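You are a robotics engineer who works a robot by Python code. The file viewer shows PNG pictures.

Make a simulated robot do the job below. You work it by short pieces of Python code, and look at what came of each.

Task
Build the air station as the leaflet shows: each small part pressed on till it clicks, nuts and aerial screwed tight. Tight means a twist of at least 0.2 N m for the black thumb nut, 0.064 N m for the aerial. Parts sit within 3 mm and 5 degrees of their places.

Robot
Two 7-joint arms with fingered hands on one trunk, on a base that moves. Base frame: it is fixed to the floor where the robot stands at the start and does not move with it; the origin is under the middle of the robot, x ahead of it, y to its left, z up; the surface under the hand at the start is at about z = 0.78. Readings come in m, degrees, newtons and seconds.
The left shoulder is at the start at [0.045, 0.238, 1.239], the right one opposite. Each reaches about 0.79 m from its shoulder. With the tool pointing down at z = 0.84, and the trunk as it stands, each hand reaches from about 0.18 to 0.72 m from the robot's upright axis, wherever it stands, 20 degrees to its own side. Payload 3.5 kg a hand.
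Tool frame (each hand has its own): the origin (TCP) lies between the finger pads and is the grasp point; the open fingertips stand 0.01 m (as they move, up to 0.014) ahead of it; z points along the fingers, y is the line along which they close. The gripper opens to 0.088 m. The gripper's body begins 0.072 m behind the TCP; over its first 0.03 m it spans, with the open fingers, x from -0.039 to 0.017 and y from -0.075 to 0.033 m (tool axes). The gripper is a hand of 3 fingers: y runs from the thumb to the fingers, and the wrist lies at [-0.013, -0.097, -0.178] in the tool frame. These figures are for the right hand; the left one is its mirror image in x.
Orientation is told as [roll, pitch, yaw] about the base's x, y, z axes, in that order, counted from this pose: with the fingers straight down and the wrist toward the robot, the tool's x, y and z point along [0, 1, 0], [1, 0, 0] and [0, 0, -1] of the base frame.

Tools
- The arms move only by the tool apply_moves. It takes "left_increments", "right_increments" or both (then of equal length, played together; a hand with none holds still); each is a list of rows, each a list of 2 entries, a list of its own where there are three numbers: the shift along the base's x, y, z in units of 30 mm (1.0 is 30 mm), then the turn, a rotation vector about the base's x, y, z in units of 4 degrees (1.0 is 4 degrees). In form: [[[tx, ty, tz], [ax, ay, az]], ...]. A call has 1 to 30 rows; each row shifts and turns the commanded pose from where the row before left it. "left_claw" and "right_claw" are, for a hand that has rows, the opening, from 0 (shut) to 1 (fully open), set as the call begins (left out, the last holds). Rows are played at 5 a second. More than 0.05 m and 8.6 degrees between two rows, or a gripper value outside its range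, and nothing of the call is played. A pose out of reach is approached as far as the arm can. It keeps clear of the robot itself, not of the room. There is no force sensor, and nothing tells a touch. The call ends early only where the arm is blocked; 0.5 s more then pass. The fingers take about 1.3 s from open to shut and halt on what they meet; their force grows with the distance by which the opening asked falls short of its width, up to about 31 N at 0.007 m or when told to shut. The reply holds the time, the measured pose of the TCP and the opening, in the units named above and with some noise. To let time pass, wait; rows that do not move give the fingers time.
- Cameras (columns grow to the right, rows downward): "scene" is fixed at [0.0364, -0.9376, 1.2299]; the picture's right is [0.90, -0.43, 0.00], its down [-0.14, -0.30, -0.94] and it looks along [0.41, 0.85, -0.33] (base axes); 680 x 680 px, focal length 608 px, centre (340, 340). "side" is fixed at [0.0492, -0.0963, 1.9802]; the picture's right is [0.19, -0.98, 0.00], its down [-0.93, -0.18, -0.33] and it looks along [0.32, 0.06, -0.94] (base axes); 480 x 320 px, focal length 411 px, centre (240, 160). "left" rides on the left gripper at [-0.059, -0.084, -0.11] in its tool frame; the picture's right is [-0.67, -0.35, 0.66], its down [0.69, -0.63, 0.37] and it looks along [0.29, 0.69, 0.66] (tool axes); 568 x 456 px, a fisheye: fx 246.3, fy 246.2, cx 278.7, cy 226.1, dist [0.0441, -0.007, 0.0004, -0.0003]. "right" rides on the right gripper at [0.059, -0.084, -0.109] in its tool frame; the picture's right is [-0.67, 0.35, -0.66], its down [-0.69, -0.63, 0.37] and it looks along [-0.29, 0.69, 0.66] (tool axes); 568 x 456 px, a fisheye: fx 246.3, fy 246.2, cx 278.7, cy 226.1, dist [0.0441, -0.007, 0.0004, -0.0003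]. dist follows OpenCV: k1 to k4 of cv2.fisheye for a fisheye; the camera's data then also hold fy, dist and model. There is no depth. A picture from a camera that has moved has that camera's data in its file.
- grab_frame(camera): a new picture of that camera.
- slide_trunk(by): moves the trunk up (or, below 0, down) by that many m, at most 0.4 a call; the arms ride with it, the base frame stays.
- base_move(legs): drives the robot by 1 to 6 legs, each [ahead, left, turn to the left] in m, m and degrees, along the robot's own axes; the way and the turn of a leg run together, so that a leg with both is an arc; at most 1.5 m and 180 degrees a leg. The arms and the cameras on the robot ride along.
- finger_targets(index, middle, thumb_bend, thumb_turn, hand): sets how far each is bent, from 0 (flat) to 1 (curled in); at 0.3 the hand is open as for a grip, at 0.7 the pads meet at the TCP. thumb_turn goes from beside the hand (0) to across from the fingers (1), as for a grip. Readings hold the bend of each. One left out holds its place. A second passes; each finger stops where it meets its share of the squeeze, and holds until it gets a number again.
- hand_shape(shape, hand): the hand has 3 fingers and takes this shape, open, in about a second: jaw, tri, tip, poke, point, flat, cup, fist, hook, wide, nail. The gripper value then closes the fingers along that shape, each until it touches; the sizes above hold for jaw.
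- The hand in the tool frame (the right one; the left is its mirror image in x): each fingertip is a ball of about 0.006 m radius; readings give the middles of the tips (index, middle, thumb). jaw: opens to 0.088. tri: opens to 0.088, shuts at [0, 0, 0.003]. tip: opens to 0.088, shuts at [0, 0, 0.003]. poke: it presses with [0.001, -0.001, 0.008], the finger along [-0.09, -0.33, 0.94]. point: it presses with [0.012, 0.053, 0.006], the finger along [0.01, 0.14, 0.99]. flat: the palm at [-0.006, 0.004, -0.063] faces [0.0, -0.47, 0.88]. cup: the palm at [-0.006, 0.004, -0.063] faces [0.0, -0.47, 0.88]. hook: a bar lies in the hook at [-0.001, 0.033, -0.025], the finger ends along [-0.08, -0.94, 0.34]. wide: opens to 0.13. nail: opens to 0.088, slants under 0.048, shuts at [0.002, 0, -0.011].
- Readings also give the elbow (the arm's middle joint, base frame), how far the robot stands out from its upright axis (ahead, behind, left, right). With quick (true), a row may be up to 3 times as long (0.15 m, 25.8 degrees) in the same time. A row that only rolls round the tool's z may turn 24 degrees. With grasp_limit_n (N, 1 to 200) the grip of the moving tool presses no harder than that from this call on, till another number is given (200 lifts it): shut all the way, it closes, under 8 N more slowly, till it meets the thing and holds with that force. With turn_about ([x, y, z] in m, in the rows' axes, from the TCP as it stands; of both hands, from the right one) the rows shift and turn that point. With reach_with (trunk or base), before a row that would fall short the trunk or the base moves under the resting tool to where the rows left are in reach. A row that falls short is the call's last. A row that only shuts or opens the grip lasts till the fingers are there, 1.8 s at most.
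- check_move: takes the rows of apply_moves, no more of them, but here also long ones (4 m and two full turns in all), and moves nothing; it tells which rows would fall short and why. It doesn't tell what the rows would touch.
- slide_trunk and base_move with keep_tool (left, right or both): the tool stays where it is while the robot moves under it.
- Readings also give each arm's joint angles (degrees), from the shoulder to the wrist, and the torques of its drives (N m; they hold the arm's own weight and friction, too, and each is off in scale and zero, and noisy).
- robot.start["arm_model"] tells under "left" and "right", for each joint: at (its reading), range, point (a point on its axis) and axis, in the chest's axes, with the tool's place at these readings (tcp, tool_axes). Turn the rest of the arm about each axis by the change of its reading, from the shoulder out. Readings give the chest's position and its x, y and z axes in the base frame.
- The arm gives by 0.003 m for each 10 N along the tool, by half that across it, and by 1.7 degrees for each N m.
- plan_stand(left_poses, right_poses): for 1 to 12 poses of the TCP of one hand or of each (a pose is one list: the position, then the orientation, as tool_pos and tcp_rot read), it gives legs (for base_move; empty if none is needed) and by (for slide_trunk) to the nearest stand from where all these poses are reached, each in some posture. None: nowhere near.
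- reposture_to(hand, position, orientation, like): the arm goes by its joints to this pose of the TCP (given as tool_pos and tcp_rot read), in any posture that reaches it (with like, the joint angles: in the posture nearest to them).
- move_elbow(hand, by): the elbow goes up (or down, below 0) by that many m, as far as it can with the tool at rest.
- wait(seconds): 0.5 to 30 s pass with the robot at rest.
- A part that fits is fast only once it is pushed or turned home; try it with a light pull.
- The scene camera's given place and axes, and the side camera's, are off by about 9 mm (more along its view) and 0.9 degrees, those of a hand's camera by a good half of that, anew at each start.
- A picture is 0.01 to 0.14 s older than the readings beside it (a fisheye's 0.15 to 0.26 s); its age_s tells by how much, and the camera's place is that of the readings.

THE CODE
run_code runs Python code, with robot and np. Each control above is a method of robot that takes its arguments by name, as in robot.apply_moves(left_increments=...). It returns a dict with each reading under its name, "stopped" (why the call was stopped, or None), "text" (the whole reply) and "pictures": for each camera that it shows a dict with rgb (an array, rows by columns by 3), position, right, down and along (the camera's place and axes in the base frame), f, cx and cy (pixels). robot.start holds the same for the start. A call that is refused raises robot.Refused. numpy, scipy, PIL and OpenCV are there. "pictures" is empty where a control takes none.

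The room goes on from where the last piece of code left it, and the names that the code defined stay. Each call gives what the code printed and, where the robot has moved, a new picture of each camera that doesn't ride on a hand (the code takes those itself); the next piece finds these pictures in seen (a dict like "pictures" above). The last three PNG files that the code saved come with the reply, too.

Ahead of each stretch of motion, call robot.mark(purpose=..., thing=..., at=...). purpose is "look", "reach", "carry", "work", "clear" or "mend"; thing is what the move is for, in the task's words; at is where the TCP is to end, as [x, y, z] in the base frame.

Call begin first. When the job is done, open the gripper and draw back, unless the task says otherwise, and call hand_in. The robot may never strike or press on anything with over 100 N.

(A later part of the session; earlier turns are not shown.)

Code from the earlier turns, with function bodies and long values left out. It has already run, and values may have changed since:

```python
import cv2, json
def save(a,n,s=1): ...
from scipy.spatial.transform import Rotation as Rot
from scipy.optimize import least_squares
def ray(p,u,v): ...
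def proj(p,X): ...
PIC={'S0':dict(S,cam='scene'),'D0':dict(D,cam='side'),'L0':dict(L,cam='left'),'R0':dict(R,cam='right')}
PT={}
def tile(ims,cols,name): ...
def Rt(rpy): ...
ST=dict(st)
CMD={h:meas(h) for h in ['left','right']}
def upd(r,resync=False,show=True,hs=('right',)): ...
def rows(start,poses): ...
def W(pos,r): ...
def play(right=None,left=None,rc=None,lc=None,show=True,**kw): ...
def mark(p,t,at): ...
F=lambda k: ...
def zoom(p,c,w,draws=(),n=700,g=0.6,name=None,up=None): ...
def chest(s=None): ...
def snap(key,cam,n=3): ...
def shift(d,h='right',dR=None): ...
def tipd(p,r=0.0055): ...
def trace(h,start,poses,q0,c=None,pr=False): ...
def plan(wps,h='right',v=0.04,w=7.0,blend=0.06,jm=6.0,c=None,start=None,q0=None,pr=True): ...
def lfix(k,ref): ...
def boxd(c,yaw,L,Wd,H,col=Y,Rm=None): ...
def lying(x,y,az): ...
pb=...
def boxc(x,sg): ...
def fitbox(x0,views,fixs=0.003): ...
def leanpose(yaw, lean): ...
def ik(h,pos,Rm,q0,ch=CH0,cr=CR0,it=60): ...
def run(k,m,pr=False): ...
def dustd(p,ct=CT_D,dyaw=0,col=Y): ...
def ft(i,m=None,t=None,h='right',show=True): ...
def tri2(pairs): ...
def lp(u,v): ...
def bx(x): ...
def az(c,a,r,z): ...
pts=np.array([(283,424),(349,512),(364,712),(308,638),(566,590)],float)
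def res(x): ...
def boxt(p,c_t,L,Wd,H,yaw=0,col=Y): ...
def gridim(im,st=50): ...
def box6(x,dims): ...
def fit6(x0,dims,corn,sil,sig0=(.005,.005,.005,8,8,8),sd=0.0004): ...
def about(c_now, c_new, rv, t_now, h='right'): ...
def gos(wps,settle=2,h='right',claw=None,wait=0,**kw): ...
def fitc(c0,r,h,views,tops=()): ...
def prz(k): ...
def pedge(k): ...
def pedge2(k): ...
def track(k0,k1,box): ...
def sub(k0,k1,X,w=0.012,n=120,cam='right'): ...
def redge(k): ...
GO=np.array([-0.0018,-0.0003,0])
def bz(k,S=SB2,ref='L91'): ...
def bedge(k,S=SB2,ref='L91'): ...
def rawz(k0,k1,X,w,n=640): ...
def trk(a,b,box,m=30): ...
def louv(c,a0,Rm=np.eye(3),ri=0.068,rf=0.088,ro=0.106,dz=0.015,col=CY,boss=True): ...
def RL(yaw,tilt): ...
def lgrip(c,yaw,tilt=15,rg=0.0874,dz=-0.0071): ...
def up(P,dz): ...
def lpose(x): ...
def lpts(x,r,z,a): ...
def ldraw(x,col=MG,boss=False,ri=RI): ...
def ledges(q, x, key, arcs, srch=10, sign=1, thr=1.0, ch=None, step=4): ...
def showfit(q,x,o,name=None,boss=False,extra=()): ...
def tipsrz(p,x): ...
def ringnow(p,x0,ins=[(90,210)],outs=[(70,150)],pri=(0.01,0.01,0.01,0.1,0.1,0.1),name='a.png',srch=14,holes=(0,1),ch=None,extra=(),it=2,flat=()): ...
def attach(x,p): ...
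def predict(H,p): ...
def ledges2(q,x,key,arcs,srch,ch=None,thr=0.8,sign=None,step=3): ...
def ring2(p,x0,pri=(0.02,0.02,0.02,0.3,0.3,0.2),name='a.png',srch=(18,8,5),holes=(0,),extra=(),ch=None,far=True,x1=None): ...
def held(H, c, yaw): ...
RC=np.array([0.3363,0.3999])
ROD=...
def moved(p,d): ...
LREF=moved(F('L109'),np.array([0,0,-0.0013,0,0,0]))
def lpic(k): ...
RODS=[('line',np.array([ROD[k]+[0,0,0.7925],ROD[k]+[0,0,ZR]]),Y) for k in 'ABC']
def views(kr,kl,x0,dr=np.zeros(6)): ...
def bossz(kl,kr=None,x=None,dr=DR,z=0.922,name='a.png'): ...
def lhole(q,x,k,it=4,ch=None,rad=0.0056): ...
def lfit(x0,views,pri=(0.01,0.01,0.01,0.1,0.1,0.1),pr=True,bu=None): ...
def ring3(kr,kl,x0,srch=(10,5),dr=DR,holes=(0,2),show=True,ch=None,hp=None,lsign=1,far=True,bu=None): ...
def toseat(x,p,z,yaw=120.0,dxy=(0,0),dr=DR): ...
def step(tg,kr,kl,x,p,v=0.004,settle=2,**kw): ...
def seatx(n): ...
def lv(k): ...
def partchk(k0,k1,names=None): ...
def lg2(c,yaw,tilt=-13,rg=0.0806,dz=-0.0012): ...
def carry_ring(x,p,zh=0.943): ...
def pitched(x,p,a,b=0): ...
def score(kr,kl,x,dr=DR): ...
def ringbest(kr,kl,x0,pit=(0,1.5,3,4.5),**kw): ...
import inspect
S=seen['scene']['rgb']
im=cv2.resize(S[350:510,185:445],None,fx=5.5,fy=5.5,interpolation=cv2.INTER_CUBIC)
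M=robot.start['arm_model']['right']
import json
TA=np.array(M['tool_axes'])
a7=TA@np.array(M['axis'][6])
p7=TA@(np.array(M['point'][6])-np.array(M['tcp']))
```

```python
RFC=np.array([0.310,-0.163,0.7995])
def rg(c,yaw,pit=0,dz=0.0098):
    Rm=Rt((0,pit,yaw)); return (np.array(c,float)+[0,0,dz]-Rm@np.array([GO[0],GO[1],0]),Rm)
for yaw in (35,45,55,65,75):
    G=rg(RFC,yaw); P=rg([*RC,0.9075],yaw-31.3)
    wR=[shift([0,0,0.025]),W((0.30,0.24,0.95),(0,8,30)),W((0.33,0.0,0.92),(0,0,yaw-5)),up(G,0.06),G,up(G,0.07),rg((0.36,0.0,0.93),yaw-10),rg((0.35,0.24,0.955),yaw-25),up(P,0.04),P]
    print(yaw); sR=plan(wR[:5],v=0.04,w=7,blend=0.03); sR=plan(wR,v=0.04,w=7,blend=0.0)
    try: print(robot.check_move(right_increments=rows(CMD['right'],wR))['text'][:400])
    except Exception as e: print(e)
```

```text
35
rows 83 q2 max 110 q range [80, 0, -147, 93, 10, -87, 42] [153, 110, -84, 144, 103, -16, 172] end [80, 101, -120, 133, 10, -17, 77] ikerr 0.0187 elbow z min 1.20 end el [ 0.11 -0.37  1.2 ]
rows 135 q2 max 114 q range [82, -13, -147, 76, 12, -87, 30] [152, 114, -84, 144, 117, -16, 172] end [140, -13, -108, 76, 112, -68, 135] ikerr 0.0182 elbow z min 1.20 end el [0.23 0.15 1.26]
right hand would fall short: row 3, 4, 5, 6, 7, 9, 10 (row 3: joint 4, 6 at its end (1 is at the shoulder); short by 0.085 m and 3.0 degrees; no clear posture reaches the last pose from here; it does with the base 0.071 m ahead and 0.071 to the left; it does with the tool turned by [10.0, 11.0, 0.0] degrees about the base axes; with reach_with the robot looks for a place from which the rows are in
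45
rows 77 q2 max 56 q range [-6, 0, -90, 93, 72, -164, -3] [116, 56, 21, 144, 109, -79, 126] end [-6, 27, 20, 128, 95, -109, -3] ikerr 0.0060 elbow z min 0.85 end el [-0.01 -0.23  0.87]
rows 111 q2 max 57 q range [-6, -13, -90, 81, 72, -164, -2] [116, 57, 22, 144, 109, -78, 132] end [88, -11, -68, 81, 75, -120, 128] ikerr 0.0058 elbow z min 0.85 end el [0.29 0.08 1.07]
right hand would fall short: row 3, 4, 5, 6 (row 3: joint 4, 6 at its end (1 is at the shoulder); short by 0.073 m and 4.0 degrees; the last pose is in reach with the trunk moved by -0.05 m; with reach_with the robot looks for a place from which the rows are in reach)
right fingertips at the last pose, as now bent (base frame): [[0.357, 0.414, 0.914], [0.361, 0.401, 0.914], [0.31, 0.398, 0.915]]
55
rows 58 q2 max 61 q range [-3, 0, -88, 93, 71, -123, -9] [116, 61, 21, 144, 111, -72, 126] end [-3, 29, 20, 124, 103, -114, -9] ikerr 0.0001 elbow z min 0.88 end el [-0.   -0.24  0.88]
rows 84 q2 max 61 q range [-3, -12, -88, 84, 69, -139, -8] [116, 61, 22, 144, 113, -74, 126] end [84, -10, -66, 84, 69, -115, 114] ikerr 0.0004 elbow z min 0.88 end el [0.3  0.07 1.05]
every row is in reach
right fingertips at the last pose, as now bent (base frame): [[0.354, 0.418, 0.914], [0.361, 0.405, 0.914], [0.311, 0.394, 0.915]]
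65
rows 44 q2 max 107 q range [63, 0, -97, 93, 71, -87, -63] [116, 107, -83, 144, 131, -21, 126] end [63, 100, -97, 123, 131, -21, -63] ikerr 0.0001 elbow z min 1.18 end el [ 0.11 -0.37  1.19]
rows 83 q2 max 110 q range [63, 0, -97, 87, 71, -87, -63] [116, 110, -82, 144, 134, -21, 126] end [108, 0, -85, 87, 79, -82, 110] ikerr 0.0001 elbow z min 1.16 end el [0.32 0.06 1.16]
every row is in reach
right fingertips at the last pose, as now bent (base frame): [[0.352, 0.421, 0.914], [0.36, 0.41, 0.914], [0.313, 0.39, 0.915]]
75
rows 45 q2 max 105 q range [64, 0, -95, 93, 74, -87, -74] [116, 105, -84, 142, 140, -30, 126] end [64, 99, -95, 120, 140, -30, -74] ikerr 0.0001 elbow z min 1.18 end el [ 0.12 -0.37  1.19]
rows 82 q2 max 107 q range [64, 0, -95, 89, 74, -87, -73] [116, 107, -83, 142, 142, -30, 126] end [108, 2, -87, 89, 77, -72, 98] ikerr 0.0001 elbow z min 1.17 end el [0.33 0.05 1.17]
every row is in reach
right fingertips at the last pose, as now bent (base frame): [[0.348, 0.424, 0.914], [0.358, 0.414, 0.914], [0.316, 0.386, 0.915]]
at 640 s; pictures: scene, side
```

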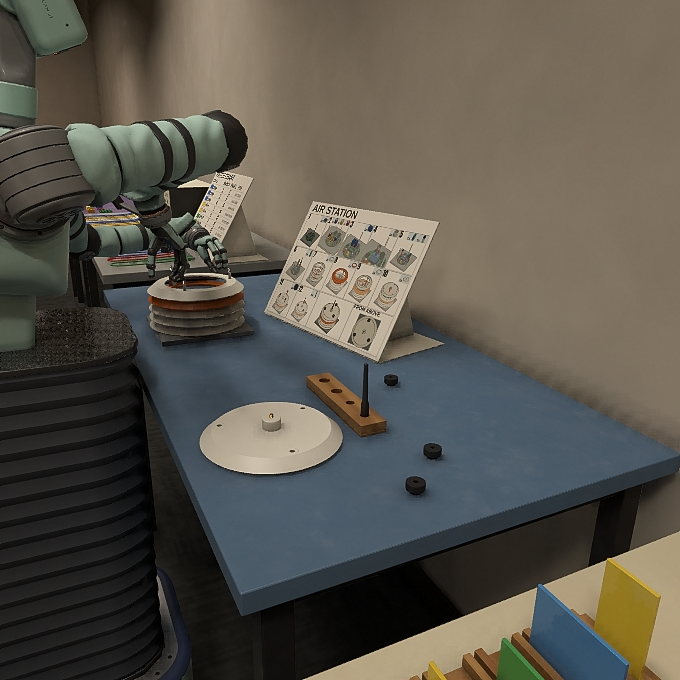

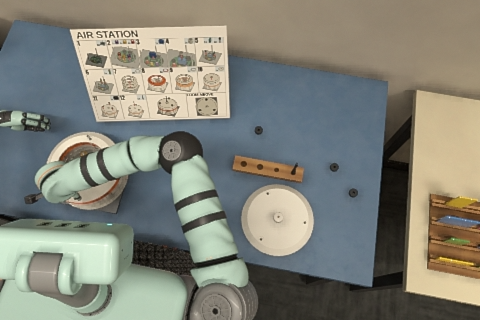

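```python
import re
def firstshort(wps,h='right'):
    t=robot.check_move(**{h+'_increments':rows(CMD[h],wps)})['text']
    if t.startswith('every'): return None,''
    m=re.search(r'fall short: row (\d+)',t); m2=re.search(r'\(row \d+: ([^;]*);',t)
    return (int(m.group(1)) if m else -1),(m2.group(1) if m2 else t[:100])
def yrange(c,off,y0=50,h='right',z=0.918):
    c=np.array([c[0]-off[0],c[1]-off[1],z]); out=[]
    for sg in (1,-1):
        ys=[y0+sg*12*k for k in range(0,24)]
        wps=[shift([0,0,0.03],h),W(c+[0,0,0.03],(0,0,y0))]+[W(c,(0,0,y)) for y in ys]
        k,why=firstshort(wps,h)
        out.append((ys[k-4] if k and k>=4 else (ys[-1] if k is None else 'x%d'%k),why[:40]))
    return out
for off in [(0,0),(0,0.1),(-0.08,0.1),(-0.08,0.2),(-0.15,0.2),(-0.15,0.3)]:
    print(off)
    for k,c in (('A',ROD['A']),('B',ROD['B']),('C',ROD['C']),('0',RC)): print('  ',k,yrange(c,off))
```

```text
(0, 0)
   A [('x2', "the arm would meet the robot's body"), ('x2', "the arm would meet the robot's body")]
   B [(194, "the arm would meet the robot's body"), (2, "the arm would meet the robot's body")]
   C [(122, "the arm would meet the robot's body"), (2, "the arm would meet the robot's body")]
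   0 [(146, "the arm would meet the robot's body"), (14, "the arm would meet the robot's body")]
(0, 0.1)
   A [(170, "the arm would meet the robot's body"), (-10, "the arm would meet the robot's body")]
   B [(206, 'joint 5 at its end (1 is at the shoulder'), (2, "the arm would meet the robot's body")]
   C [(158, "the arm would meet the robot's body"), (-34, "the arm would meet the robot's body")]
   0 [(194, 'joint 5 at its end (1 is at the shoulder'), (-10, "the arm would meet the robot's body")]
(-0.08, 0.1)
   A [(146, "the arm would meet the robot's body"), (-10, "the arm would meet the robot's body")]
   B [(182, 'joint 5 at its end (1 is at the shoulder'), (-22, "the arm would meet the robot's body")]
   C [(122, 'the arm is stretched'), (-34, "the arm would meet the robot's body")]
   0 [(158, 'the arm is stretched'), (-34, "the arm would meet the robot's body")]
(-0.08, 0.2)
   A [(194, 'joint 5 at its end (1 is at the shoulder'), (-22, "the arm would meet the robot's body")]
   B [(182, 'joint 5 at its end (1 is at the shoulder'), (-34, "the arm would meet the robot's body")]
   C [(146, 'the arm is stretched'), (-58, "the arm would meet the robot's body")]
   0 [(182, 'joint 5 at its end (1 is at the shoulder'), (-46, "the arm would meet the robot's body")]
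(-0.15, 0.2)
   A [(158, 'the arm is stretched'), (-46, "the arm would meet the robot's body")]
   B [(170, 'joint 5 at its end (1 is at the shoulder'), (-58, "the arm would meet the robot's body")]
   C [(110, 'the arm is stretched'), (-58, 'the arm is stretched')]
   0 [(158, 'the arm is stretched'), (-58, "the arm would meet the robot's body")]
(-0.15, 0.3)
   A [(170, 'joint 5 at its end (1 is at the shoulder'), (-58, "the arm would meet the robot's body")]
   B [(158, 'joint 5 at its end (1 is at the shoulder'), (-94, 'joint 3, 7 at its end (1 is at the shoul')]
   C [(122, 'the arm is stretched'), (-94, 'joint 5, 7 at its end (1 is at the shoul')]
   0 [(170, 'joint 5 at its end (1 is at the shoulder'), (-82, "the arm would meet the robot's body")]
at 640 s; pictures: scene, side
```

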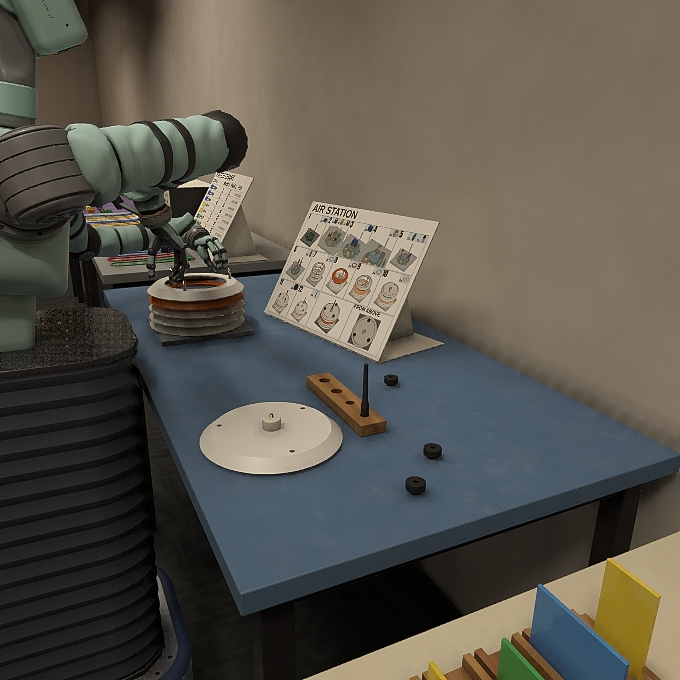

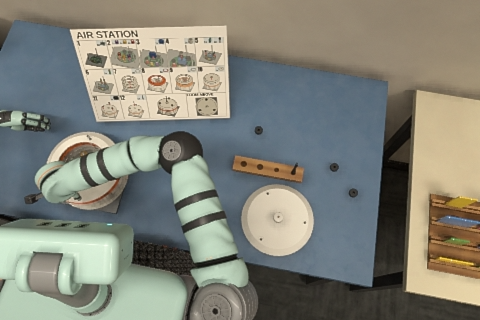

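```python
ch,cr=chest()
for off in [(-0.04,0.14),(-0.05,0.17),(-0.06,0.2)]:
    o=np.array([*off,0]); print('=====',off)
    for k,c in (('A',ROD['A']),('B',ROD['B']),('C',ROD['C']),('0',RC)): print('  ',k,[a for a,b in yrange(c,off)],end='')
    print()
    q=np.array(ST['left_joint angles'],float)
    for f_ in np.linspace(0.1,1,10): q,e,el=ik('left',*CMD['left'],q,ch+o*f_,cr)
    print(' left',np.round(ST['left_joint angles']),'->',q.round(),round(e,4),el.round(2))
    c2=(ch+o,cr); q=np.array(ST['right_joint angles'],float); st=(CMD['right'][0]+o+[0,0,0.03],CMD['right'][1])
    for yaw in (0,20,40):
        G=rg(RFC,yaw); wR=[W((0.33,0.2,0.95),(0,8,20)),up(G,0.06),G]
        print(' roof',yaw,end=' '); plan(wR,c=c2,start=st,q0=q,blend=0.03)
    for n,yaw in (('nut1',0),('nut2',-25),('nut3',-35),('aer',0)):
        G=rg(np.array([*PT[n][:2],0.7805]),yaw); wR=[W((0.36,0.2,0.95),(0,8,20)),up(G,0.1),G]
        print(' ',n,yaw,end=' '); plan(wR,c=c2,start=st,q0=q,blend=0.03)
```

```text
===== (-0.04, 0.14)
   A [182, -10]   B [194, -10]   C [158, -46]   0 [194, -22]
 left [  18.   52.   10.   70.  161. -112.  -50.] -> [  24.   33.   11.   85.  135. -101.  -40.] 0.0 [0.11 0.69 0.9 ]
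 roof 0 rows 33 q2 max 115 q range [67, 0, -107, 93, 16, -87, 67] [116, 115, -83, 143, 105, -19, 127] end [67, 107, -107, 119, 16, -19, 97] ikerr 0.0001 elbow z min 1.21 end el [ 0.04 -0.23  1.21]
 roof 20 rows 44 q2 max 115 q range [64, 0, -109, 93, 67, -87, -46] [116, 115, -83, 142, 135, -3, 127] end [64, 107, -104, 112, 135, -3, -46] ikerr 0.0001 elbow z min 1.21 end el [ 0.04 -0.23  1.21]
 roof 40 rows 65 q2 max 113 q range [37, 0, -110, 93, 73, -87, -79] [116, 113, -73, 141, 164, -24, 127] end [37, 104, -73, 104, 164, -25, -79] ikerr 0.0001 elbow z min 1.19 end el [ 0.04 -0.23  1.19]
  nut1 0 rows 27 q2 max 75 q range [72, 0, -88, 69, 77, -87, 50] [116, 75, -83, 130, 105, -35, 126] end [72, 61, -87, 69, 77, -35, 50] ikerr 0.0001 elbow z min 1.10 end el [ 0.23 -0.14  1.1 ]
  nut2 -25 rows 32 q2 max 95 q range [64, 0, -91, 54, 78, -87, 33] [116, 95, -83, 130, 105, -26, 126] end [64, 75, -90, 54, 101, -26, 33] ikerr 0.0001 elbow z min 1.11 end el [ 0.17 -0.19  1.11]
  nut3 -35 rows 33 q2 max 104 q range [62, 0, -98, 59, 76, -87, 40] [116, 104, -83, 133, 105, -20, 126] end [62, 83, -98, 59, 101, -20, 40] ikerr 0.0001 elbow z min 1.13 end el [ 0.13 -0.21  1.13]
  aer 0 rows 29 q2 max 97 q range [65, 0, -94, 86, 77, -87, 33] [116, 97, -83, 131, 105, -18, 126] end [65, 86, -93, 86, 77, -18, 40] ikerr 0.0001 elbow z min 1.15 end el [ 0.13 -0.21  1.15]
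===== (-0.05, 0.17)
   A [194, -22]   B [194, -22]   C [158, -58]   0 [182, -34]
 left [  18.   52.   10.   70.  161. -112.  -50.] -> [ 26.  30.   9.  86. 131. -98. -40.] 0.0 [0.11 0.71 0.89]
 roof 0 rows 35 q2 max 115 q range [63, 0, -105, 93, 22, -87, 52] [116, 115, -83, 140, 105, -13, 127] end [63, 107, -103, 112, 22, -13, 88] ikerr 0.0001 elbow z min 1.21 end el [ 0.03 -0.2   1.21]
 roof 20 rows 51 q2 max 114 q range [55, 0, -111, 93, 72, -87, -71] [116, 114, -83, 140, 164, -10, 127] end [55, 106, -94, 105, 164, -10, -71] ikerr 0.0001 elbow z min 1.20 end el [ 0.03 -0.2   1.2 ]
 roof 40 rows 92 q2 max 112 q range [5, 0, -116, 93, 77, -87, -73] [116, 112, -33, 139, 164, -26, 127] end [5, 98, -33, 94, 153, -36, -66] ikerr 0.0030 elbow z min 1.16 end el [ 0.01 -0.21  1.16]
  nut1 0 rows 29 q2 max 77 q range [71, 0, -87, 61, 82, -87, 36] [116, 77, -83, 130, 105, -33, 126] end [71, 60, -85, 61, 87, -33, 36] ikerr 0.0001 elbow z min 1.09 end el [ 0.22 -0.11  1.09]
  nut2 -25 rows 36 q2 max 95 q range [60, 0, -89, 37, 81, -87, 11] [116, 95, -81, 130, 118, -32, 126] end [60, 68, -81, 37, 118, -32, 11] ikerr 0.0001 elbow z min 1.08 end el [ 0.18 -0.14  1.08]
  nut3 -35 rows 36 q2 max 103 q range [56, 0, -94, 43, 79, -87, 16] [116, 103, -83, 131, 122, -26, 126] end [56, 77, -88, 43, 122, -26, 16] ikerr 0.0001 elbow z min 1.10 end el [ 0.14 -0.17  1.1 ]
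  aer 0 rows 31 q2 max 97 q range [64, 0, -91, 78, 80, -87, 14] [116, 97, -83, 130, 105, -17, 126] end [64, 84, -91, 78, 101, -17, 14] ikerr 0.0001 elbow z min 1.14 end el [ 0.13 -0.18  1.14]
===== (-0.06, 0.2)
   A [194, -22]   B [194, -22]   C [170, -58]   0 [182, -34]
 left [  18.   52.   10.   70.  161. -112.  -50.] -> [ 28.  27.   6.  87. 126. -95. -40.] 0.0 [0.11 0.73 0.89]
 roof 0 rows 38 q2 max 114 q range [57, 0, -102, 93, 44, -87, 30] [116, 114, -83, 137, 105, -7, 127] end [57, 106, -96, 105, 44, -7, 62] ikerr 0.0001 elbow z min 1.20 end el [ 0.02 -0.17  1.2 ]
 roof 20 rows 59 q2 max 113 q range [35, 0, -109, 93, 77, -87, -68] [116, 113, -71, 137, 164, -18, 127] end [35, 104, -71, 97, 164, -18, -68] ikerr 0.0001 elbow z min 1.19 end el [ 0.02 -0.17  1.19]
 roof 40 rows 101 q2 max 111 q range [3, 0, -101, 86, 81, -87, -69] [116, 111, -25, 136, 164, -29, 127] end [3, 92, -25, 86, 149, -46, -62] ikerr 0.0015 elbow z min 1.13 end el [-0.   -0.18  1.13]
  nut1 0 rows 31 q2 max 79 q range [69, 0, -87, 52, 84, -87, 20] [116, 79, -81, 130, 105, -34, 126] end [69, 58, -81, 52, 98, -34, 20] ikerr 0.0001 elbow z min 1.08 end el [ 0.21 -0.07  1.08]
  nut2 -25 rows 44 q2 max 95 q range [61, 0, -88, 6, 84, -87, -14] [116, 95, -65, 130, 135, -40, 126] end [61, 54, -65, 6, 128, -43, -14] ikerr 0.0153 elbow z min 1.05 end el [ 0.19 -0.09  1.05]
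  nut3 -35 rows 47 q2 max 102 q range [56, 0, -92, 6, 82, -87, -11] [116, 102, -73, 130, 141, -36, 126] end [56, 60, -73, 6, 140, -42, -11] ikerr 0.0077 elbow z min 1.06 end el [ 0.16 -0.11  1.06]
  aer 0 rows 33 q2 max 96 q range [59, 0, -88, 69, 83, -87, -6] [116, 96, -83, 130, 120, -22, 126] end [59, 82, -84, 69, 120, -22, -6] ikerr 0.0001 elbow z min 1.12 end el [ 0.12 -0.15  1.12]
at 640 s; pictures: scene, side
```

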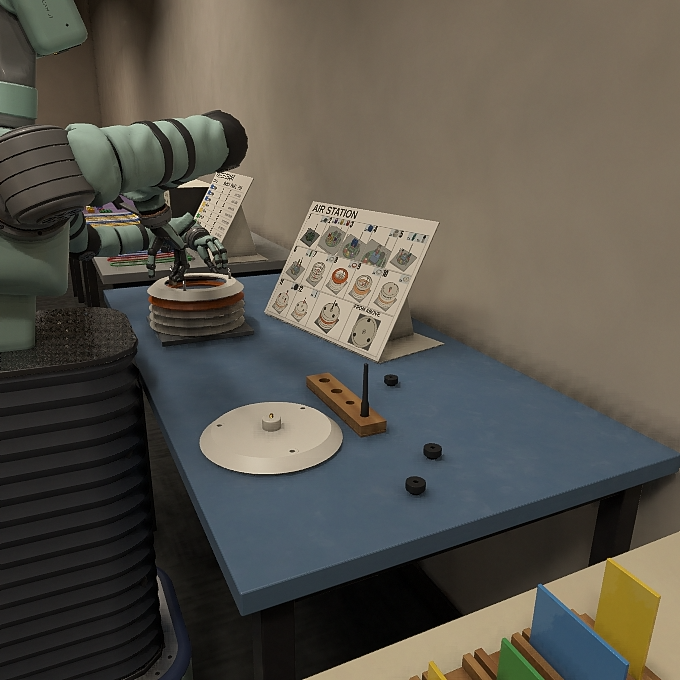

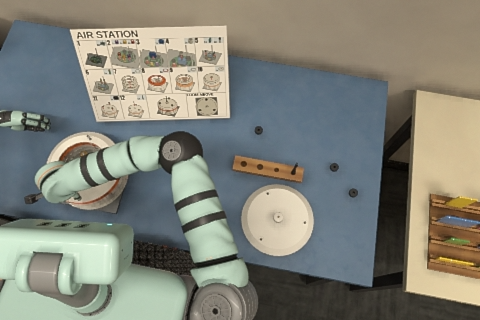

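```python
for off in [(-0.05,0.16)]:
    o=np.array([*off,0]); print('=====',off)
    c2=(ch+o,cr); q=np.array(ST['right_joint angles'],float); st=(CMD['right'][0]+o+[0,0,0.03],CMD['right'][1])
    for yaw in (-30,-50,-70,-90):
        G=rg(RFC,yaw); wR=[W((0.36,0.22,0.95),(0,8,-5)),up(G,0.06),G]
        print(' roof',yaw,end=' '); plan(wR,c=c2,start=st,q0=q,blend=0.03)
        print('    ',firstshort([shift([0,0,0.03])]+[(w[0]-o,w[1]) for w in wR]))
    for n,yaws in (('nut1',(-20,-45)),('nut2',(-50,-75)),('nut3',(-60,-85)),('aer',(-40,-65))):
      for yaw in yaws:
        G=rg(np.array([*PT[n][:2],0.7805]),yaw); wR=[W((0.38,0.22,0.95),(0,8,-5)),up(G,0.1),G]
        print(' ',n,yaw,end=' '); plan(wR,c=c2,start=st,q0=q,blend=0.03)
```

```text
===== (-0.05, 0.16)
 roof -30 rows 26 q2 max 111 q range [78, 0, -115, 93, 32, -89, 109] [117, 111, -83, 139, 105, -46, 135] end [78, 103, -115, 120, 32, -46, 123] ikerr 0.0001 elbow z min 1.21 end el [ 0.05 -0.21  1.21]
     (None, '')
 roof -50 rows 25 q2 max 106 q range [81, 0, -117, 93, 48, -89, 126] [117, 106, -83, 138, 105, -65, 142] end [81, 98, -117, 121, 48, -65, 142] ikerr 0.0001 elbow z min 1.20 end el [ 0.08 -0.2   1.2 ]
     (None, '')
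 roof -70 rows 24 q2 max 99 q range [85, 0, -118, 93, 65, -93, 126] [117, 99, -83, 137, 105, -79, 159] end [85, 92, -118, 119, 65, -79, 159] ikerr 0.0001 elbow z min 1.20 end el [ 0.11 -0.19  1.2 ]
     (None, '')
 roof -90 rows 42 q2 max 93 q range [57, 0, -119, 93, 84, -101, 126] [117, 93, -80, 135, 105, -86, 172] end [57, 89, -80, 114, 84, -101, 172] ikerr 0.0001 elbow z min 1.15 end el [ 0.1  -0.2   1.15]
     (None, '')
  nut1 -20 rows 25 q2 max 70 q range [78, 0, -95, 65, 71, -88, 79] [117, 70, -83, 123, 105, -43, 133] end [78, 58, -95, 65, 71, -43, 81] ikerr 0.0001 elbow z min 1.11 end el [ 0.24 -0.1   1.11]
  nut1 -45 rows 26 q2 max 66 q range [81, 0, -99, 61, 76, -88, 110] [117, 66, -83, 123, 105, -62, 133] end [81, 52, -99, 61, 76, -62, 110] ikerr 0.0001 elbow z min 1.11 end el [ 0.26 -0.07  1.11]
  nut2 -50 rows 32 q2 max 88 q range [70, 0, -100, 46, 79, -88, 73] [117, 88, -83, 124, 105, -38, 133] end [70, 68, -99, 46, 91, -38, 73] ikerr 0.0001 elbow z min 1.11 end el [ 0.19 -0.15  1.11]
  nut2 -75 rows 34 q2 max 84 q range [72, 0, -102, 34, 84, -88, 98] [117, 84, -83, 124, 105, -57, 133] end [72, 60, -100, 34, 95, -57, 98] ikerr 0.0001 elbow z min 1.09 end el [ 0.22 -0.11  1.09]
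  nut3 -60 rows 33 q2 max 97 q range [68, 0, -105, 50, 77, -88, 79] [117, 97, -83, 127, 105, -35, 133] end [68, 76, -105, 50, 92, -35, 79] ikerr 0.0001 elbow z min 1.12 end el [ 0.16 -0.17  1.12]
  nut3 -85 rows 35 q2 max 93 q range [70, 0, -106, 40, 83, -88, 103] [117, 93, -83, 126, 105, -56, 133] end [70, 68, -105, 40, 99, -56, 103] ikerr 0.0001 elbow z min 1.10 end el [ 0.19 -0.15  1.1 ]
  aer -40 rows 26 q2 max 90 q range [75, 0, -103, 87, 59, -88, 102] [117, 90, -83, 125, 105, -47, 133] end [75, 80, -103, 87, 59, -47, 110] ikerr 0.0001 elbow z min 1.15 end el [ 0.16 -0.17  1.15]
  aer -65 rows 26 q2 max 84 q range [80, 0, -106, 83, 74, -88, 126] [117, 84, -83, 124, 105, -66, 133] end [80, 74, -106, 83, 74, -66, 133] ikerr 0.0000 elbow z min 1.15 end el [ 0.19 -0.15  1.15]
at 640 s; pictures: scene, side
```

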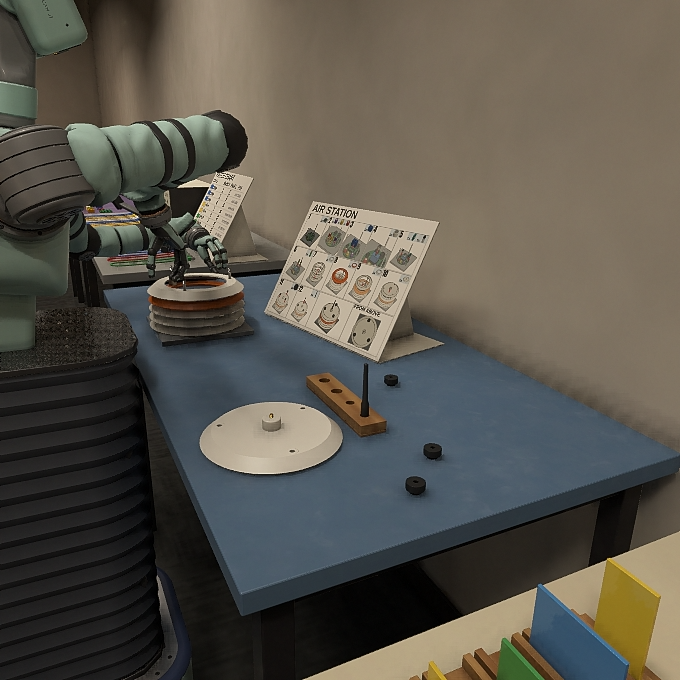

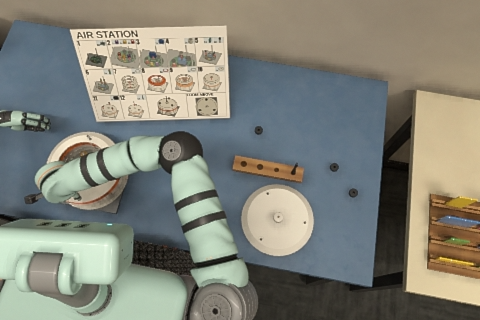

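```python
print({k:v for k,v in ST.items() if not k.startswith(('left','right','text','pict'))})
ims=[cv2.resize(PIC[k]['rgb'],(750,750*PIC[k]['rgb'].shape[0]//PIC[k]['rgb'].shape[1])) for k in ('S0','D0','L0','L2')]
ims=[np.pad(i,((0,750-i.shape[0]),(0,0),(0,0))) for i in ims]; tile(ims,2,'a.png')
```

```text
{'stopped': None, 'time': 640.2, 'trunk travel left (down, up)': [-0.217, 0.238], 'robot x, y, heading': [-0.0243, 0.1565, -0.6], 'stands out': [0.472, 0.26, 0.628, 0.311], 'chest position': [-0.0072, 0.1598, 1.1383], 'chest axes': [[0.9882, -0.0054, -0.1528], [0.005, 1.0, -0.0025], [0.1528, 0.0017, 0.9883]], 'arm_model': {'left': {'at': [57.56, 60.22, -21.51, 113.08, 102.03, -123.67, 89.37], 'range': [[-66.0, 170.0], [-23.0, 147.0], [-147.0, 147.0], [2.0, 144.0], [-164.0, 164.0], [-164.0, 164.0], [-172.0, 172.0]], 'point': [[0.0379, 0.1737, 0.001], [0.0547, 0.2384, 0.0098], [0.1105, 0.3077, -0.0058], [0.2611, 0.4566, -0.0264], [0.3231, 0.4067, 0.0272], [0.4029, 0.268, 0.1376], [0.4386, 0.2681, 0.0958]], 'axis': [[0.0004, -0.9555, -0.295], [0.5351, -0.249, 0.8073], [-0.6173, -0.7676, 0.1724], [0.3404, -0.4582, -0.8211], [-0.4105, 0.7132, -0.5682], [-0.9832, -0.0099, -0.1824], [-0.6497, -0.0005, 0.7602]], 'slides': [False, False, False, False, False, False, False], 'tcp': [0.5105, 0.2554, -0.0339], 'tool_axes': [[-0.0005, 1.0, 0.0002], [0.9981, 0.0005, 0.0614], [0.0614, 0.0002, -0.9981]]}, 'right': {'at': [-18.8, 83.02, 51.17, 124.74, 117.9, -101.29, 56.67], 'range': [[-66.0, 170.0], [-23.0, 147.0], [-147.0, 147.0], [2.0, 144.0], [-164.0, 164.0], [-164.0, 164.0], [-172.0, 172.0]], 'point': [[0.0379, -0.1723, 0.0012], [0.0315, -0.2394, 0.0022], [0.0196, -0.3285, -0.0068], [0.0155, -0.5411, -0.0122], [0.0946, -0.5283, 0.0406], [0.2404, -0.4454, 0.1388], [0.2762, -0.4454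, 0.097]], 'axis': [[-0.0005, -0.9552, 0.2961], [-0.9472, 0.0954, 0.3063], [-0.1318, -0.9862, -0.1002], [-0.5544, -0.0105, 0.8322], [0.7504, 0.4261, 0.5053], [0.8754, -0.4749, 0.0903], [0.6497, -0.0002, -0.7602]], 'slides': [False, False, False, False, False, False, False], 'tcp': [0.3481, -0.4328, -0.0327], 'tool_axes': [[-0.0009, 1.0, -0.001], [0.9981, 0.001, 0.0614], [0.0614, -0.001, -0.9981]]}}}
at 640 s; pictures: a.png
```

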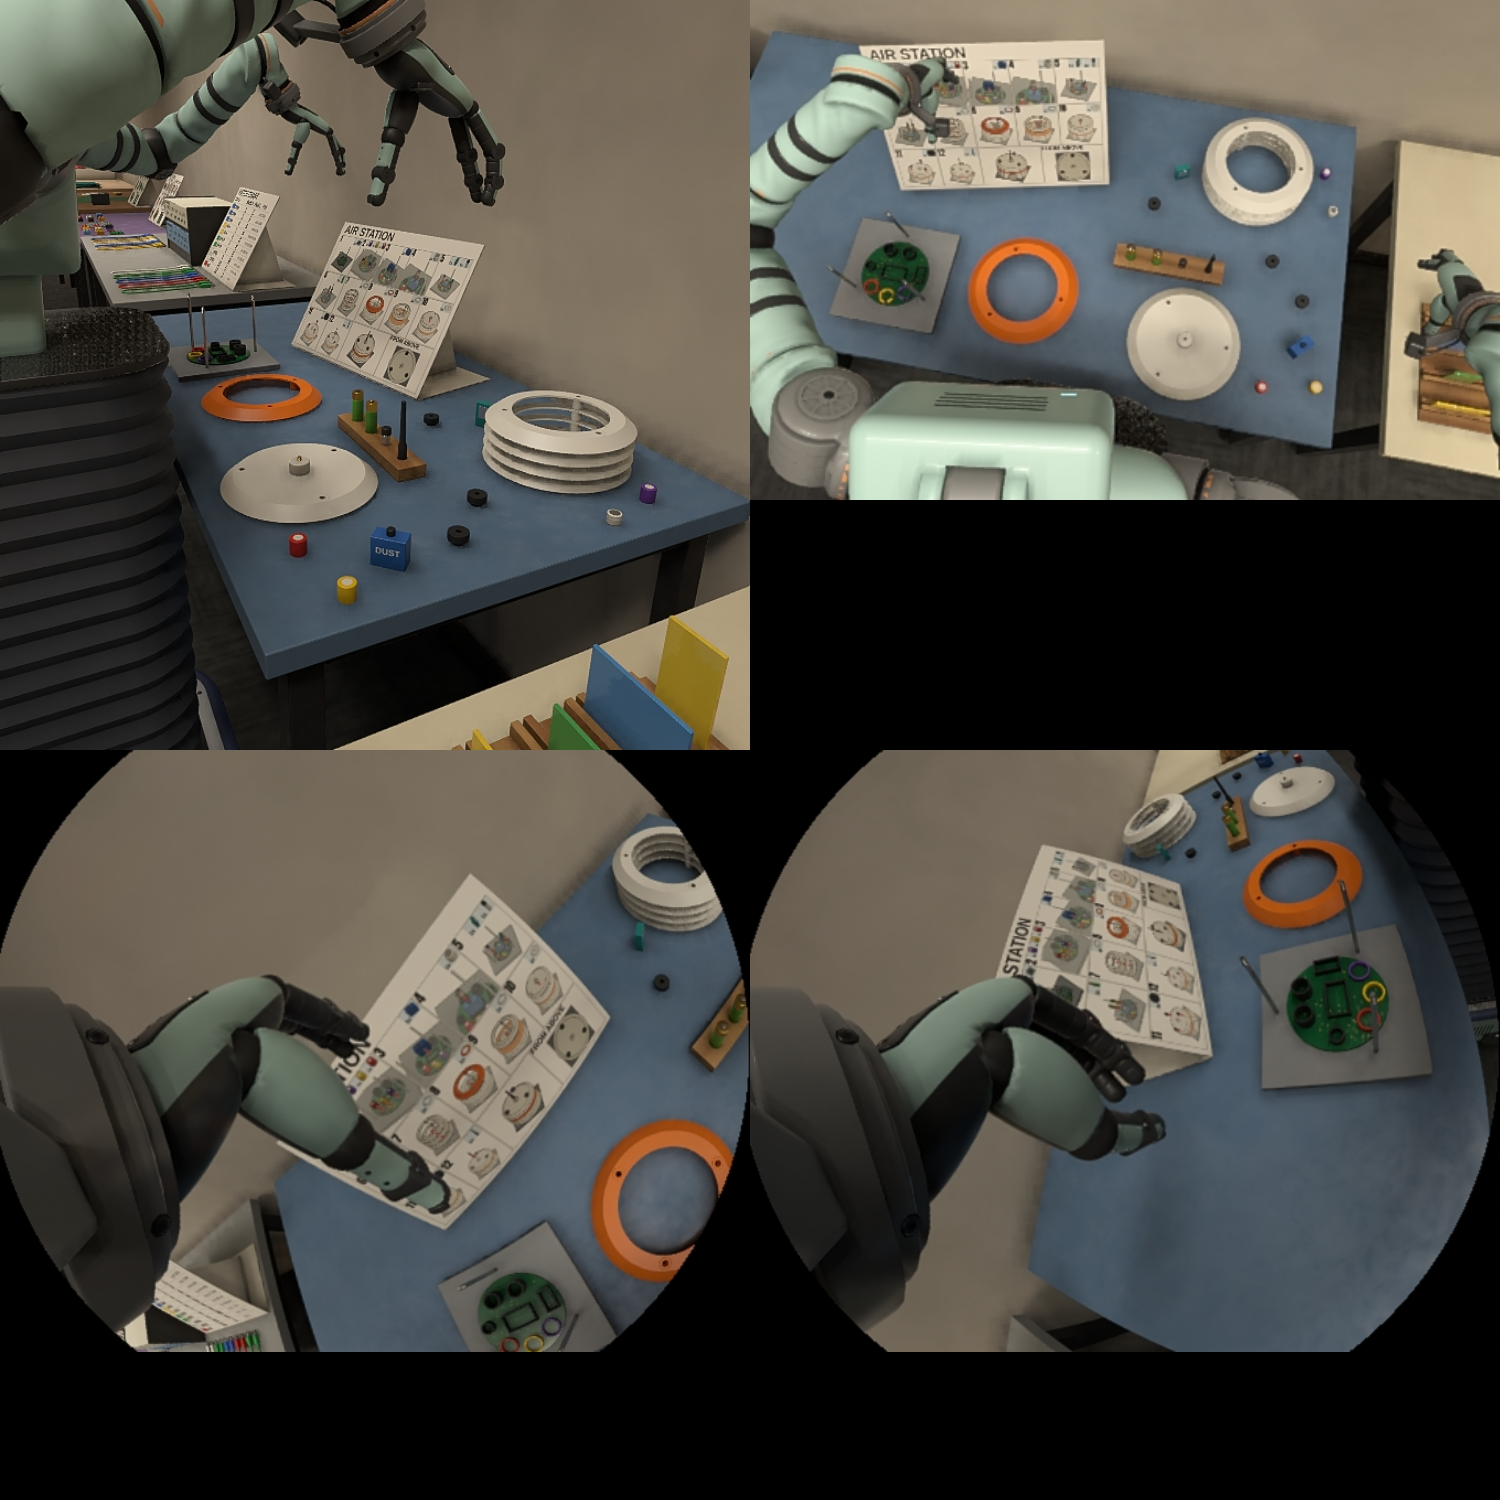

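```python
G=rg(RFC,-65)
mark('reach','roof',G[0])
wR=[shift([0,0,0.028]),W((0.35,0.25,0.95),(0,8,10)),W((0.42,0.06,0.93),(0,3,-30))]
sR=plan(wR,v=0.04,w=7,blend=0.025); k=firstshort(wR); print(k)
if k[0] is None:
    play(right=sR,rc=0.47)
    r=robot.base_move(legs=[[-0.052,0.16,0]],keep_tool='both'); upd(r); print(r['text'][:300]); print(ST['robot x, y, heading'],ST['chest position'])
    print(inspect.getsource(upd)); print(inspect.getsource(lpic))
```

```text
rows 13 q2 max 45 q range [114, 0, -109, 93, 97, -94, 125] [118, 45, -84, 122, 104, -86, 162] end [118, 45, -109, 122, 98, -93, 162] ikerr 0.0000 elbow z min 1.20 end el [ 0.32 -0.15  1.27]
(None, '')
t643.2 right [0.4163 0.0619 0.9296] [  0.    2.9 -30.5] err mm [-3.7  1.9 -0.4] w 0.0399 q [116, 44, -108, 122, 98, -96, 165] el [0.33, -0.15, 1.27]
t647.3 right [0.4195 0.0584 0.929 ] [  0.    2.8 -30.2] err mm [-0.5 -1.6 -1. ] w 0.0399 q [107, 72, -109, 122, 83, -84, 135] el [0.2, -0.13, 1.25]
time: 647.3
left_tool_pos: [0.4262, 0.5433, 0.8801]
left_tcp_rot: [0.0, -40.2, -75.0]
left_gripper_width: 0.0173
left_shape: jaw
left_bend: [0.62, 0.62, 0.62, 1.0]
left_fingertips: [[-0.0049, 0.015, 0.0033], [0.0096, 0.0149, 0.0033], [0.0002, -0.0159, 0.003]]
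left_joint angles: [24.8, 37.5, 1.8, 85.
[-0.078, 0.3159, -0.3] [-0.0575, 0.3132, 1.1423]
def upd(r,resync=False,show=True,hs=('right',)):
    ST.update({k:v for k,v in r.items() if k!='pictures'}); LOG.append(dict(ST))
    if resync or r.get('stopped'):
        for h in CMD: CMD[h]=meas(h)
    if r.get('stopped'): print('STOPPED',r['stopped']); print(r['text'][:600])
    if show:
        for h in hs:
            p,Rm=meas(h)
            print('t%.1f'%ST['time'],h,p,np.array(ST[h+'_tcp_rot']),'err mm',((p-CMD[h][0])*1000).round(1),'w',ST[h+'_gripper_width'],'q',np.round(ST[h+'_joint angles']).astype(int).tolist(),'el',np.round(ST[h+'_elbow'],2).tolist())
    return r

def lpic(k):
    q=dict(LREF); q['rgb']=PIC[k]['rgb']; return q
at 647 s; pictures: scene, side
```

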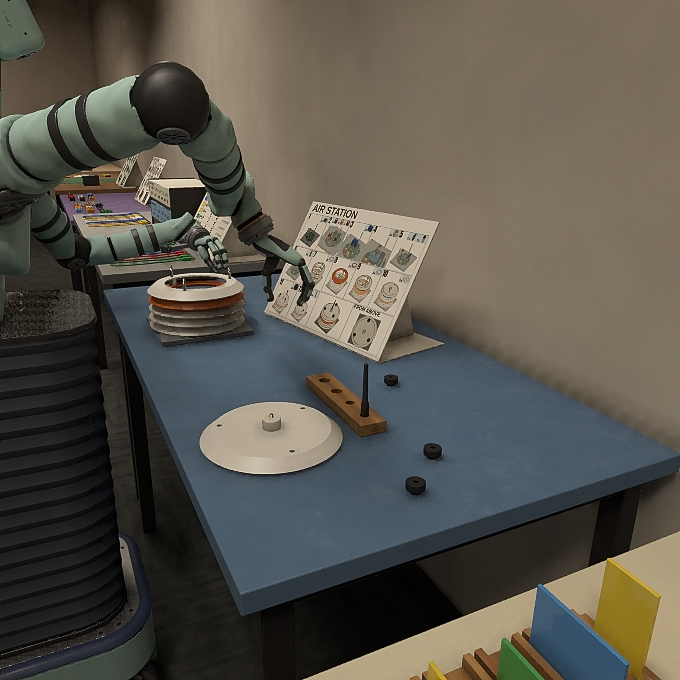

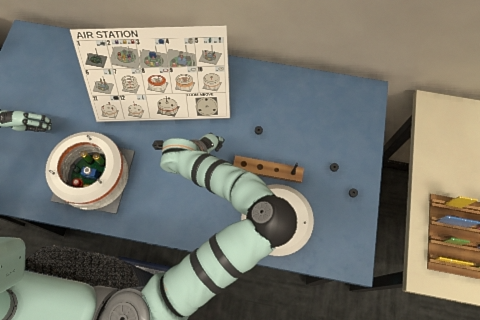

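```python
for yaw in (-55,-65,-75):
    G=rg(RFC,yaw); wR=[up(G,0.075),up(G,0.035),G]; sR=plan(wR,v=0.035,w=7,blend=0.03); print(firstshort(wR))
snap('L139','left'); print(LREF['position'],F('L139')['position'],PIC['L139']['position'])
q=zoom(lpic('L139'),np.array([*RC,0.87]),0.26,ldraw(seatx(5))+RODS,n=750,g=0.8); q2=zoom(lpic('L138'),np.array([*RC,0.87]),0.26,ldraw(seatx(5))+RODS,n=750,g=0.8); tile([q['im'],q2['im']],2,'a.png')
```

```text
rows 12 q2 max 104 q range [87, 72, -123, 121, 51, -84, 135] [107, 104, -109, 129, 83, -69, 149] end [87, 95, -123, 121, 51, -69, 149] ikerr 0.0001 elbow z min 1.21 end el [ 0.1  -0.2   1.21]
(None, '')
rows 12 q2 max 101 q range [88, 72, -123, 120, 60, -86, 135] [107, 101, -109, 128, 83, -75, 157] end [88, 92, -123, 120, 60, -75, 157] ikerr 0.0001 elbow z min 1.20 end el [ 0.11 -0.2   1.2 ]
(None, '')
rows 12 q2 max 98 q range [88, 72, -121, 118, 69, -91, 135] [107, 98, -109, 127, 83, -81, 165] end [88, 89, -120, 118, 69, -81, 165] ikerr 0.0001 elbow z min 1.20 end el [ 0.12 -0.19  1.2 ]
(None, '')
[0.3371 0.6664 0.9091] [0.3361 0.663  0.9107] [0.3338 0.6575 0.91  ]
at 647 s; pictures: scene, side, a.png
```

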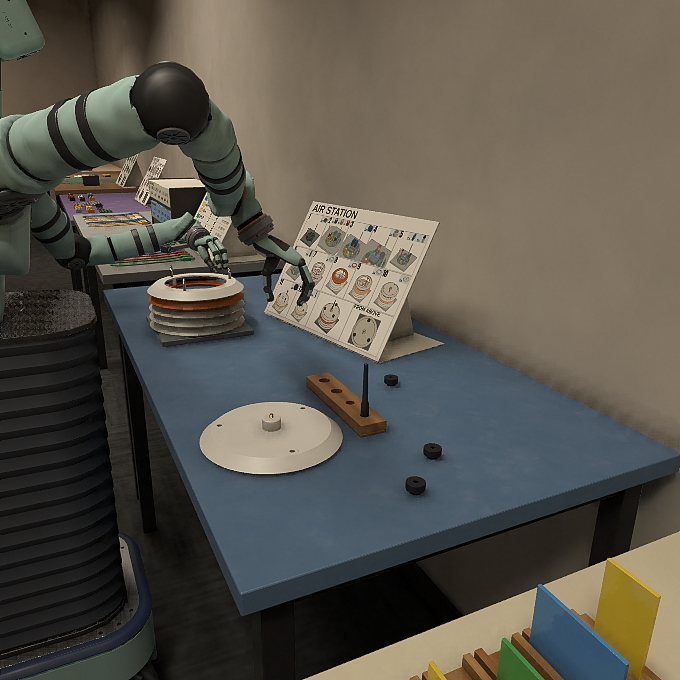

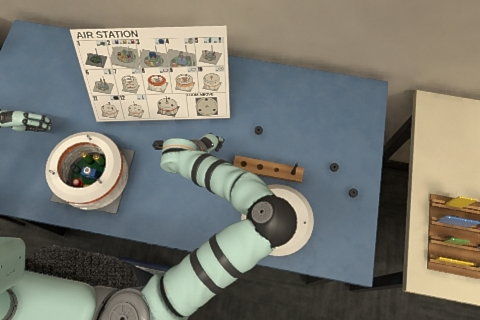

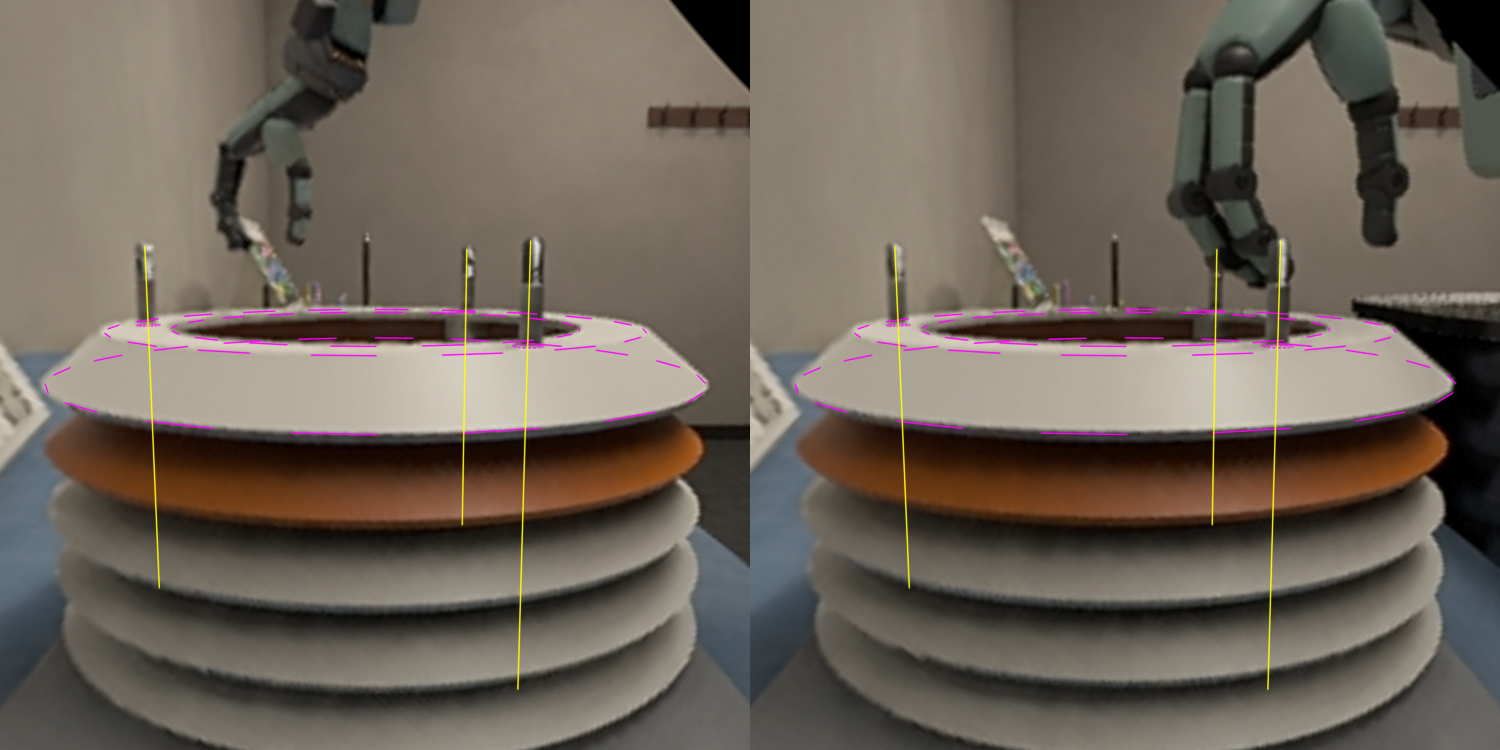

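```python
LREF0=dict(LREF)
def trksub(pa,pb,X,w,n=300,m=40):
    qa=zoom(pa,X,w*1.6,(),n=n,g=0.8); qb=zoom(pb,X,w*1.6,(),n=n,g=0.8); h=int(n/3.2); c0=n//2
    dx,dy,s=trk(qa['rgb'],qb['rgb'],(c0-h,c0-h,c0+h,c0+h),m=m); ua=proj(qa,X); return ray(qb,ua+[dx,dy]),s
def rereg(ka,kb,refA,pts):
    pa=dict(refA); pa['rgb']=PIC[ka]['rgb']; pb=dict(refA); pb['rgb']=PIC[kb]['rgb']; D=[]
    for X,w in pts:
        d,s=trksub(pa,pb,np.array(X),w); D.append((np.array(X),d/np.linalg.norm(d),s))
    dp=F(kb)['position']-F(ka)['position']
    def res_(v):
        Rm=Rot.from_rotvec(v[3:]).as_matrix(); o=[]
        for X,d,s in D:
            e=X-(refA['position']+v[:3]); o+=list(np.cross(e/np.linalg.norm(e),Rm@d)*1000*(s>0.8))
        return np.array(o+list((v[:3]-dp)*500))
    v=least_squares(res_,np.r_[dp,0,0,0],loss='soft_l1').x; print('dp',dp,'v',v,'res',np.abs(res_(v)).round(1),[d[2] for d in D]); return moved(refA,v)
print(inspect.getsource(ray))
q=zoom(lpic('L138'),np.array([*RC,0.87]),0.26,(),n=750,g=0.8)
far=lambda u,D: q['position']+D*ray(q,np.array(u,float))/np.linalg.norm(ray(q,np.array(u,float)))
pts=[(ROD['C']+[0,0,0.905],0.018),(far((365,260),1.6),0.15),(far((30,400),0.28),0.03),(far((680,118),3.0),0.2),(far((62,440),0.262),0.03),(far((690,500),0.262),0.02),(far((310,290),1.5),0.12),(far((532,318),0.2),0.01)]
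LN=rereg('L138','L139',LREF0,pts)
pb=dict(LN); pb['rgb']=PIC['L139']['rgb']
tile([zoom(pp,ROD[k]+[0,0,0.905],0.04,RODS,n=500,g=0.7)['im'] for pp in (pb,lpic('L134')) for k in 'CBA'],3,'a.png')
```

```text
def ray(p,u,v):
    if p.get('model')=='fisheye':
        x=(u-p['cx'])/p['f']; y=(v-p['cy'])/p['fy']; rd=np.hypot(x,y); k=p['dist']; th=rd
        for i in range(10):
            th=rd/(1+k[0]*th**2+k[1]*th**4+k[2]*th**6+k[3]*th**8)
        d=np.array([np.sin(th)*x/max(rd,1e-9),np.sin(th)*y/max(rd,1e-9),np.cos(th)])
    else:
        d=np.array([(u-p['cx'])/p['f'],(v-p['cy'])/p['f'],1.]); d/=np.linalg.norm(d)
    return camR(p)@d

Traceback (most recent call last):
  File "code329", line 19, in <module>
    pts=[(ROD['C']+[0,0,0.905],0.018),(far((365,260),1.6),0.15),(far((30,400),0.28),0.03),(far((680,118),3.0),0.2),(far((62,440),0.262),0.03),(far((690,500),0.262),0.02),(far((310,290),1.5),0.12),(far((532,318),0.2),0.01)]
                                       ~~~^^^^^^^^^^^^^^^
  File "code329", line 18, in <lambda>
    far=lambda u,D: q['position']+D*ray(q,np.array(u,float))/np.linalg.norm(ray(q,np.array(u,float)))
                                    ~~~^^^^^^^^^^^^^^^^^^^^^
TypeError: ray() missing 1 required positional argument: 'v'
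at 647 s; pictures: none, as the robot has not moved
```

```python
def trksub(pa,pb,X,w,n=300,m=40):
    qa=zoom(pa,X,w*1.6,(),n=n,g=0.8); qb=zoom(pb,X,w*1.6,(),n=n,g=0.8); h=int(n/3.2); c0=n//2
    dx,dy,s=trk(qa['rgb'],qb['rgb'],(c0-h,c0-h,c0+h,c0+h),m=m); ua=proj(qa,X); return ray(qb,*(ua+[dx,dy])),s
far=lambda u,D: q['position']+D*ray(q,*u)
pts=[(ROD['C']+[0,0,0.905],0.018),(far((365,260),1.6),0.15),(far((30,400),0.28),0.03),(far((680,118),3.0),0.2),(far((62,440),0.262),0.03),(far((690,500),0.262),0.02),(far((310,290),1.5),0.12),(far((532,318),0.2),0.01)]
LN=rereg('L138','L139',LREF0,pts)
pb=dict(LN); pb['rgb']=PIC['L139']['rgb']
tile([zoom(pp,ROD[k]+[0,0,0.905],0.04,RODS,n=500,g=0.7)['im'] for pp in (pb,lpic('L134')) for k in 'CBA'],3,'a.png')
```

```text
dp [-0.001  -0.0035  0.0004] v [ 0.0003 -0.0022 -0.0001 -0.0002  0.0007  0.0012] res [0.2 0.1 0.7 0.9 0.  0.1 0.8 0.3 0.6 0.6 0.2 0.2 0.2 0.  0.5 0.7 0.1 0.6 0.1 0.  0.4 0.1 0.  0.5 0.7 0.6 0.2] [0.91, 0.97, 0.99, 0.98, 0.99, 0.94, 0.91, 0.97]
at 647 s; pictures: a.png
```

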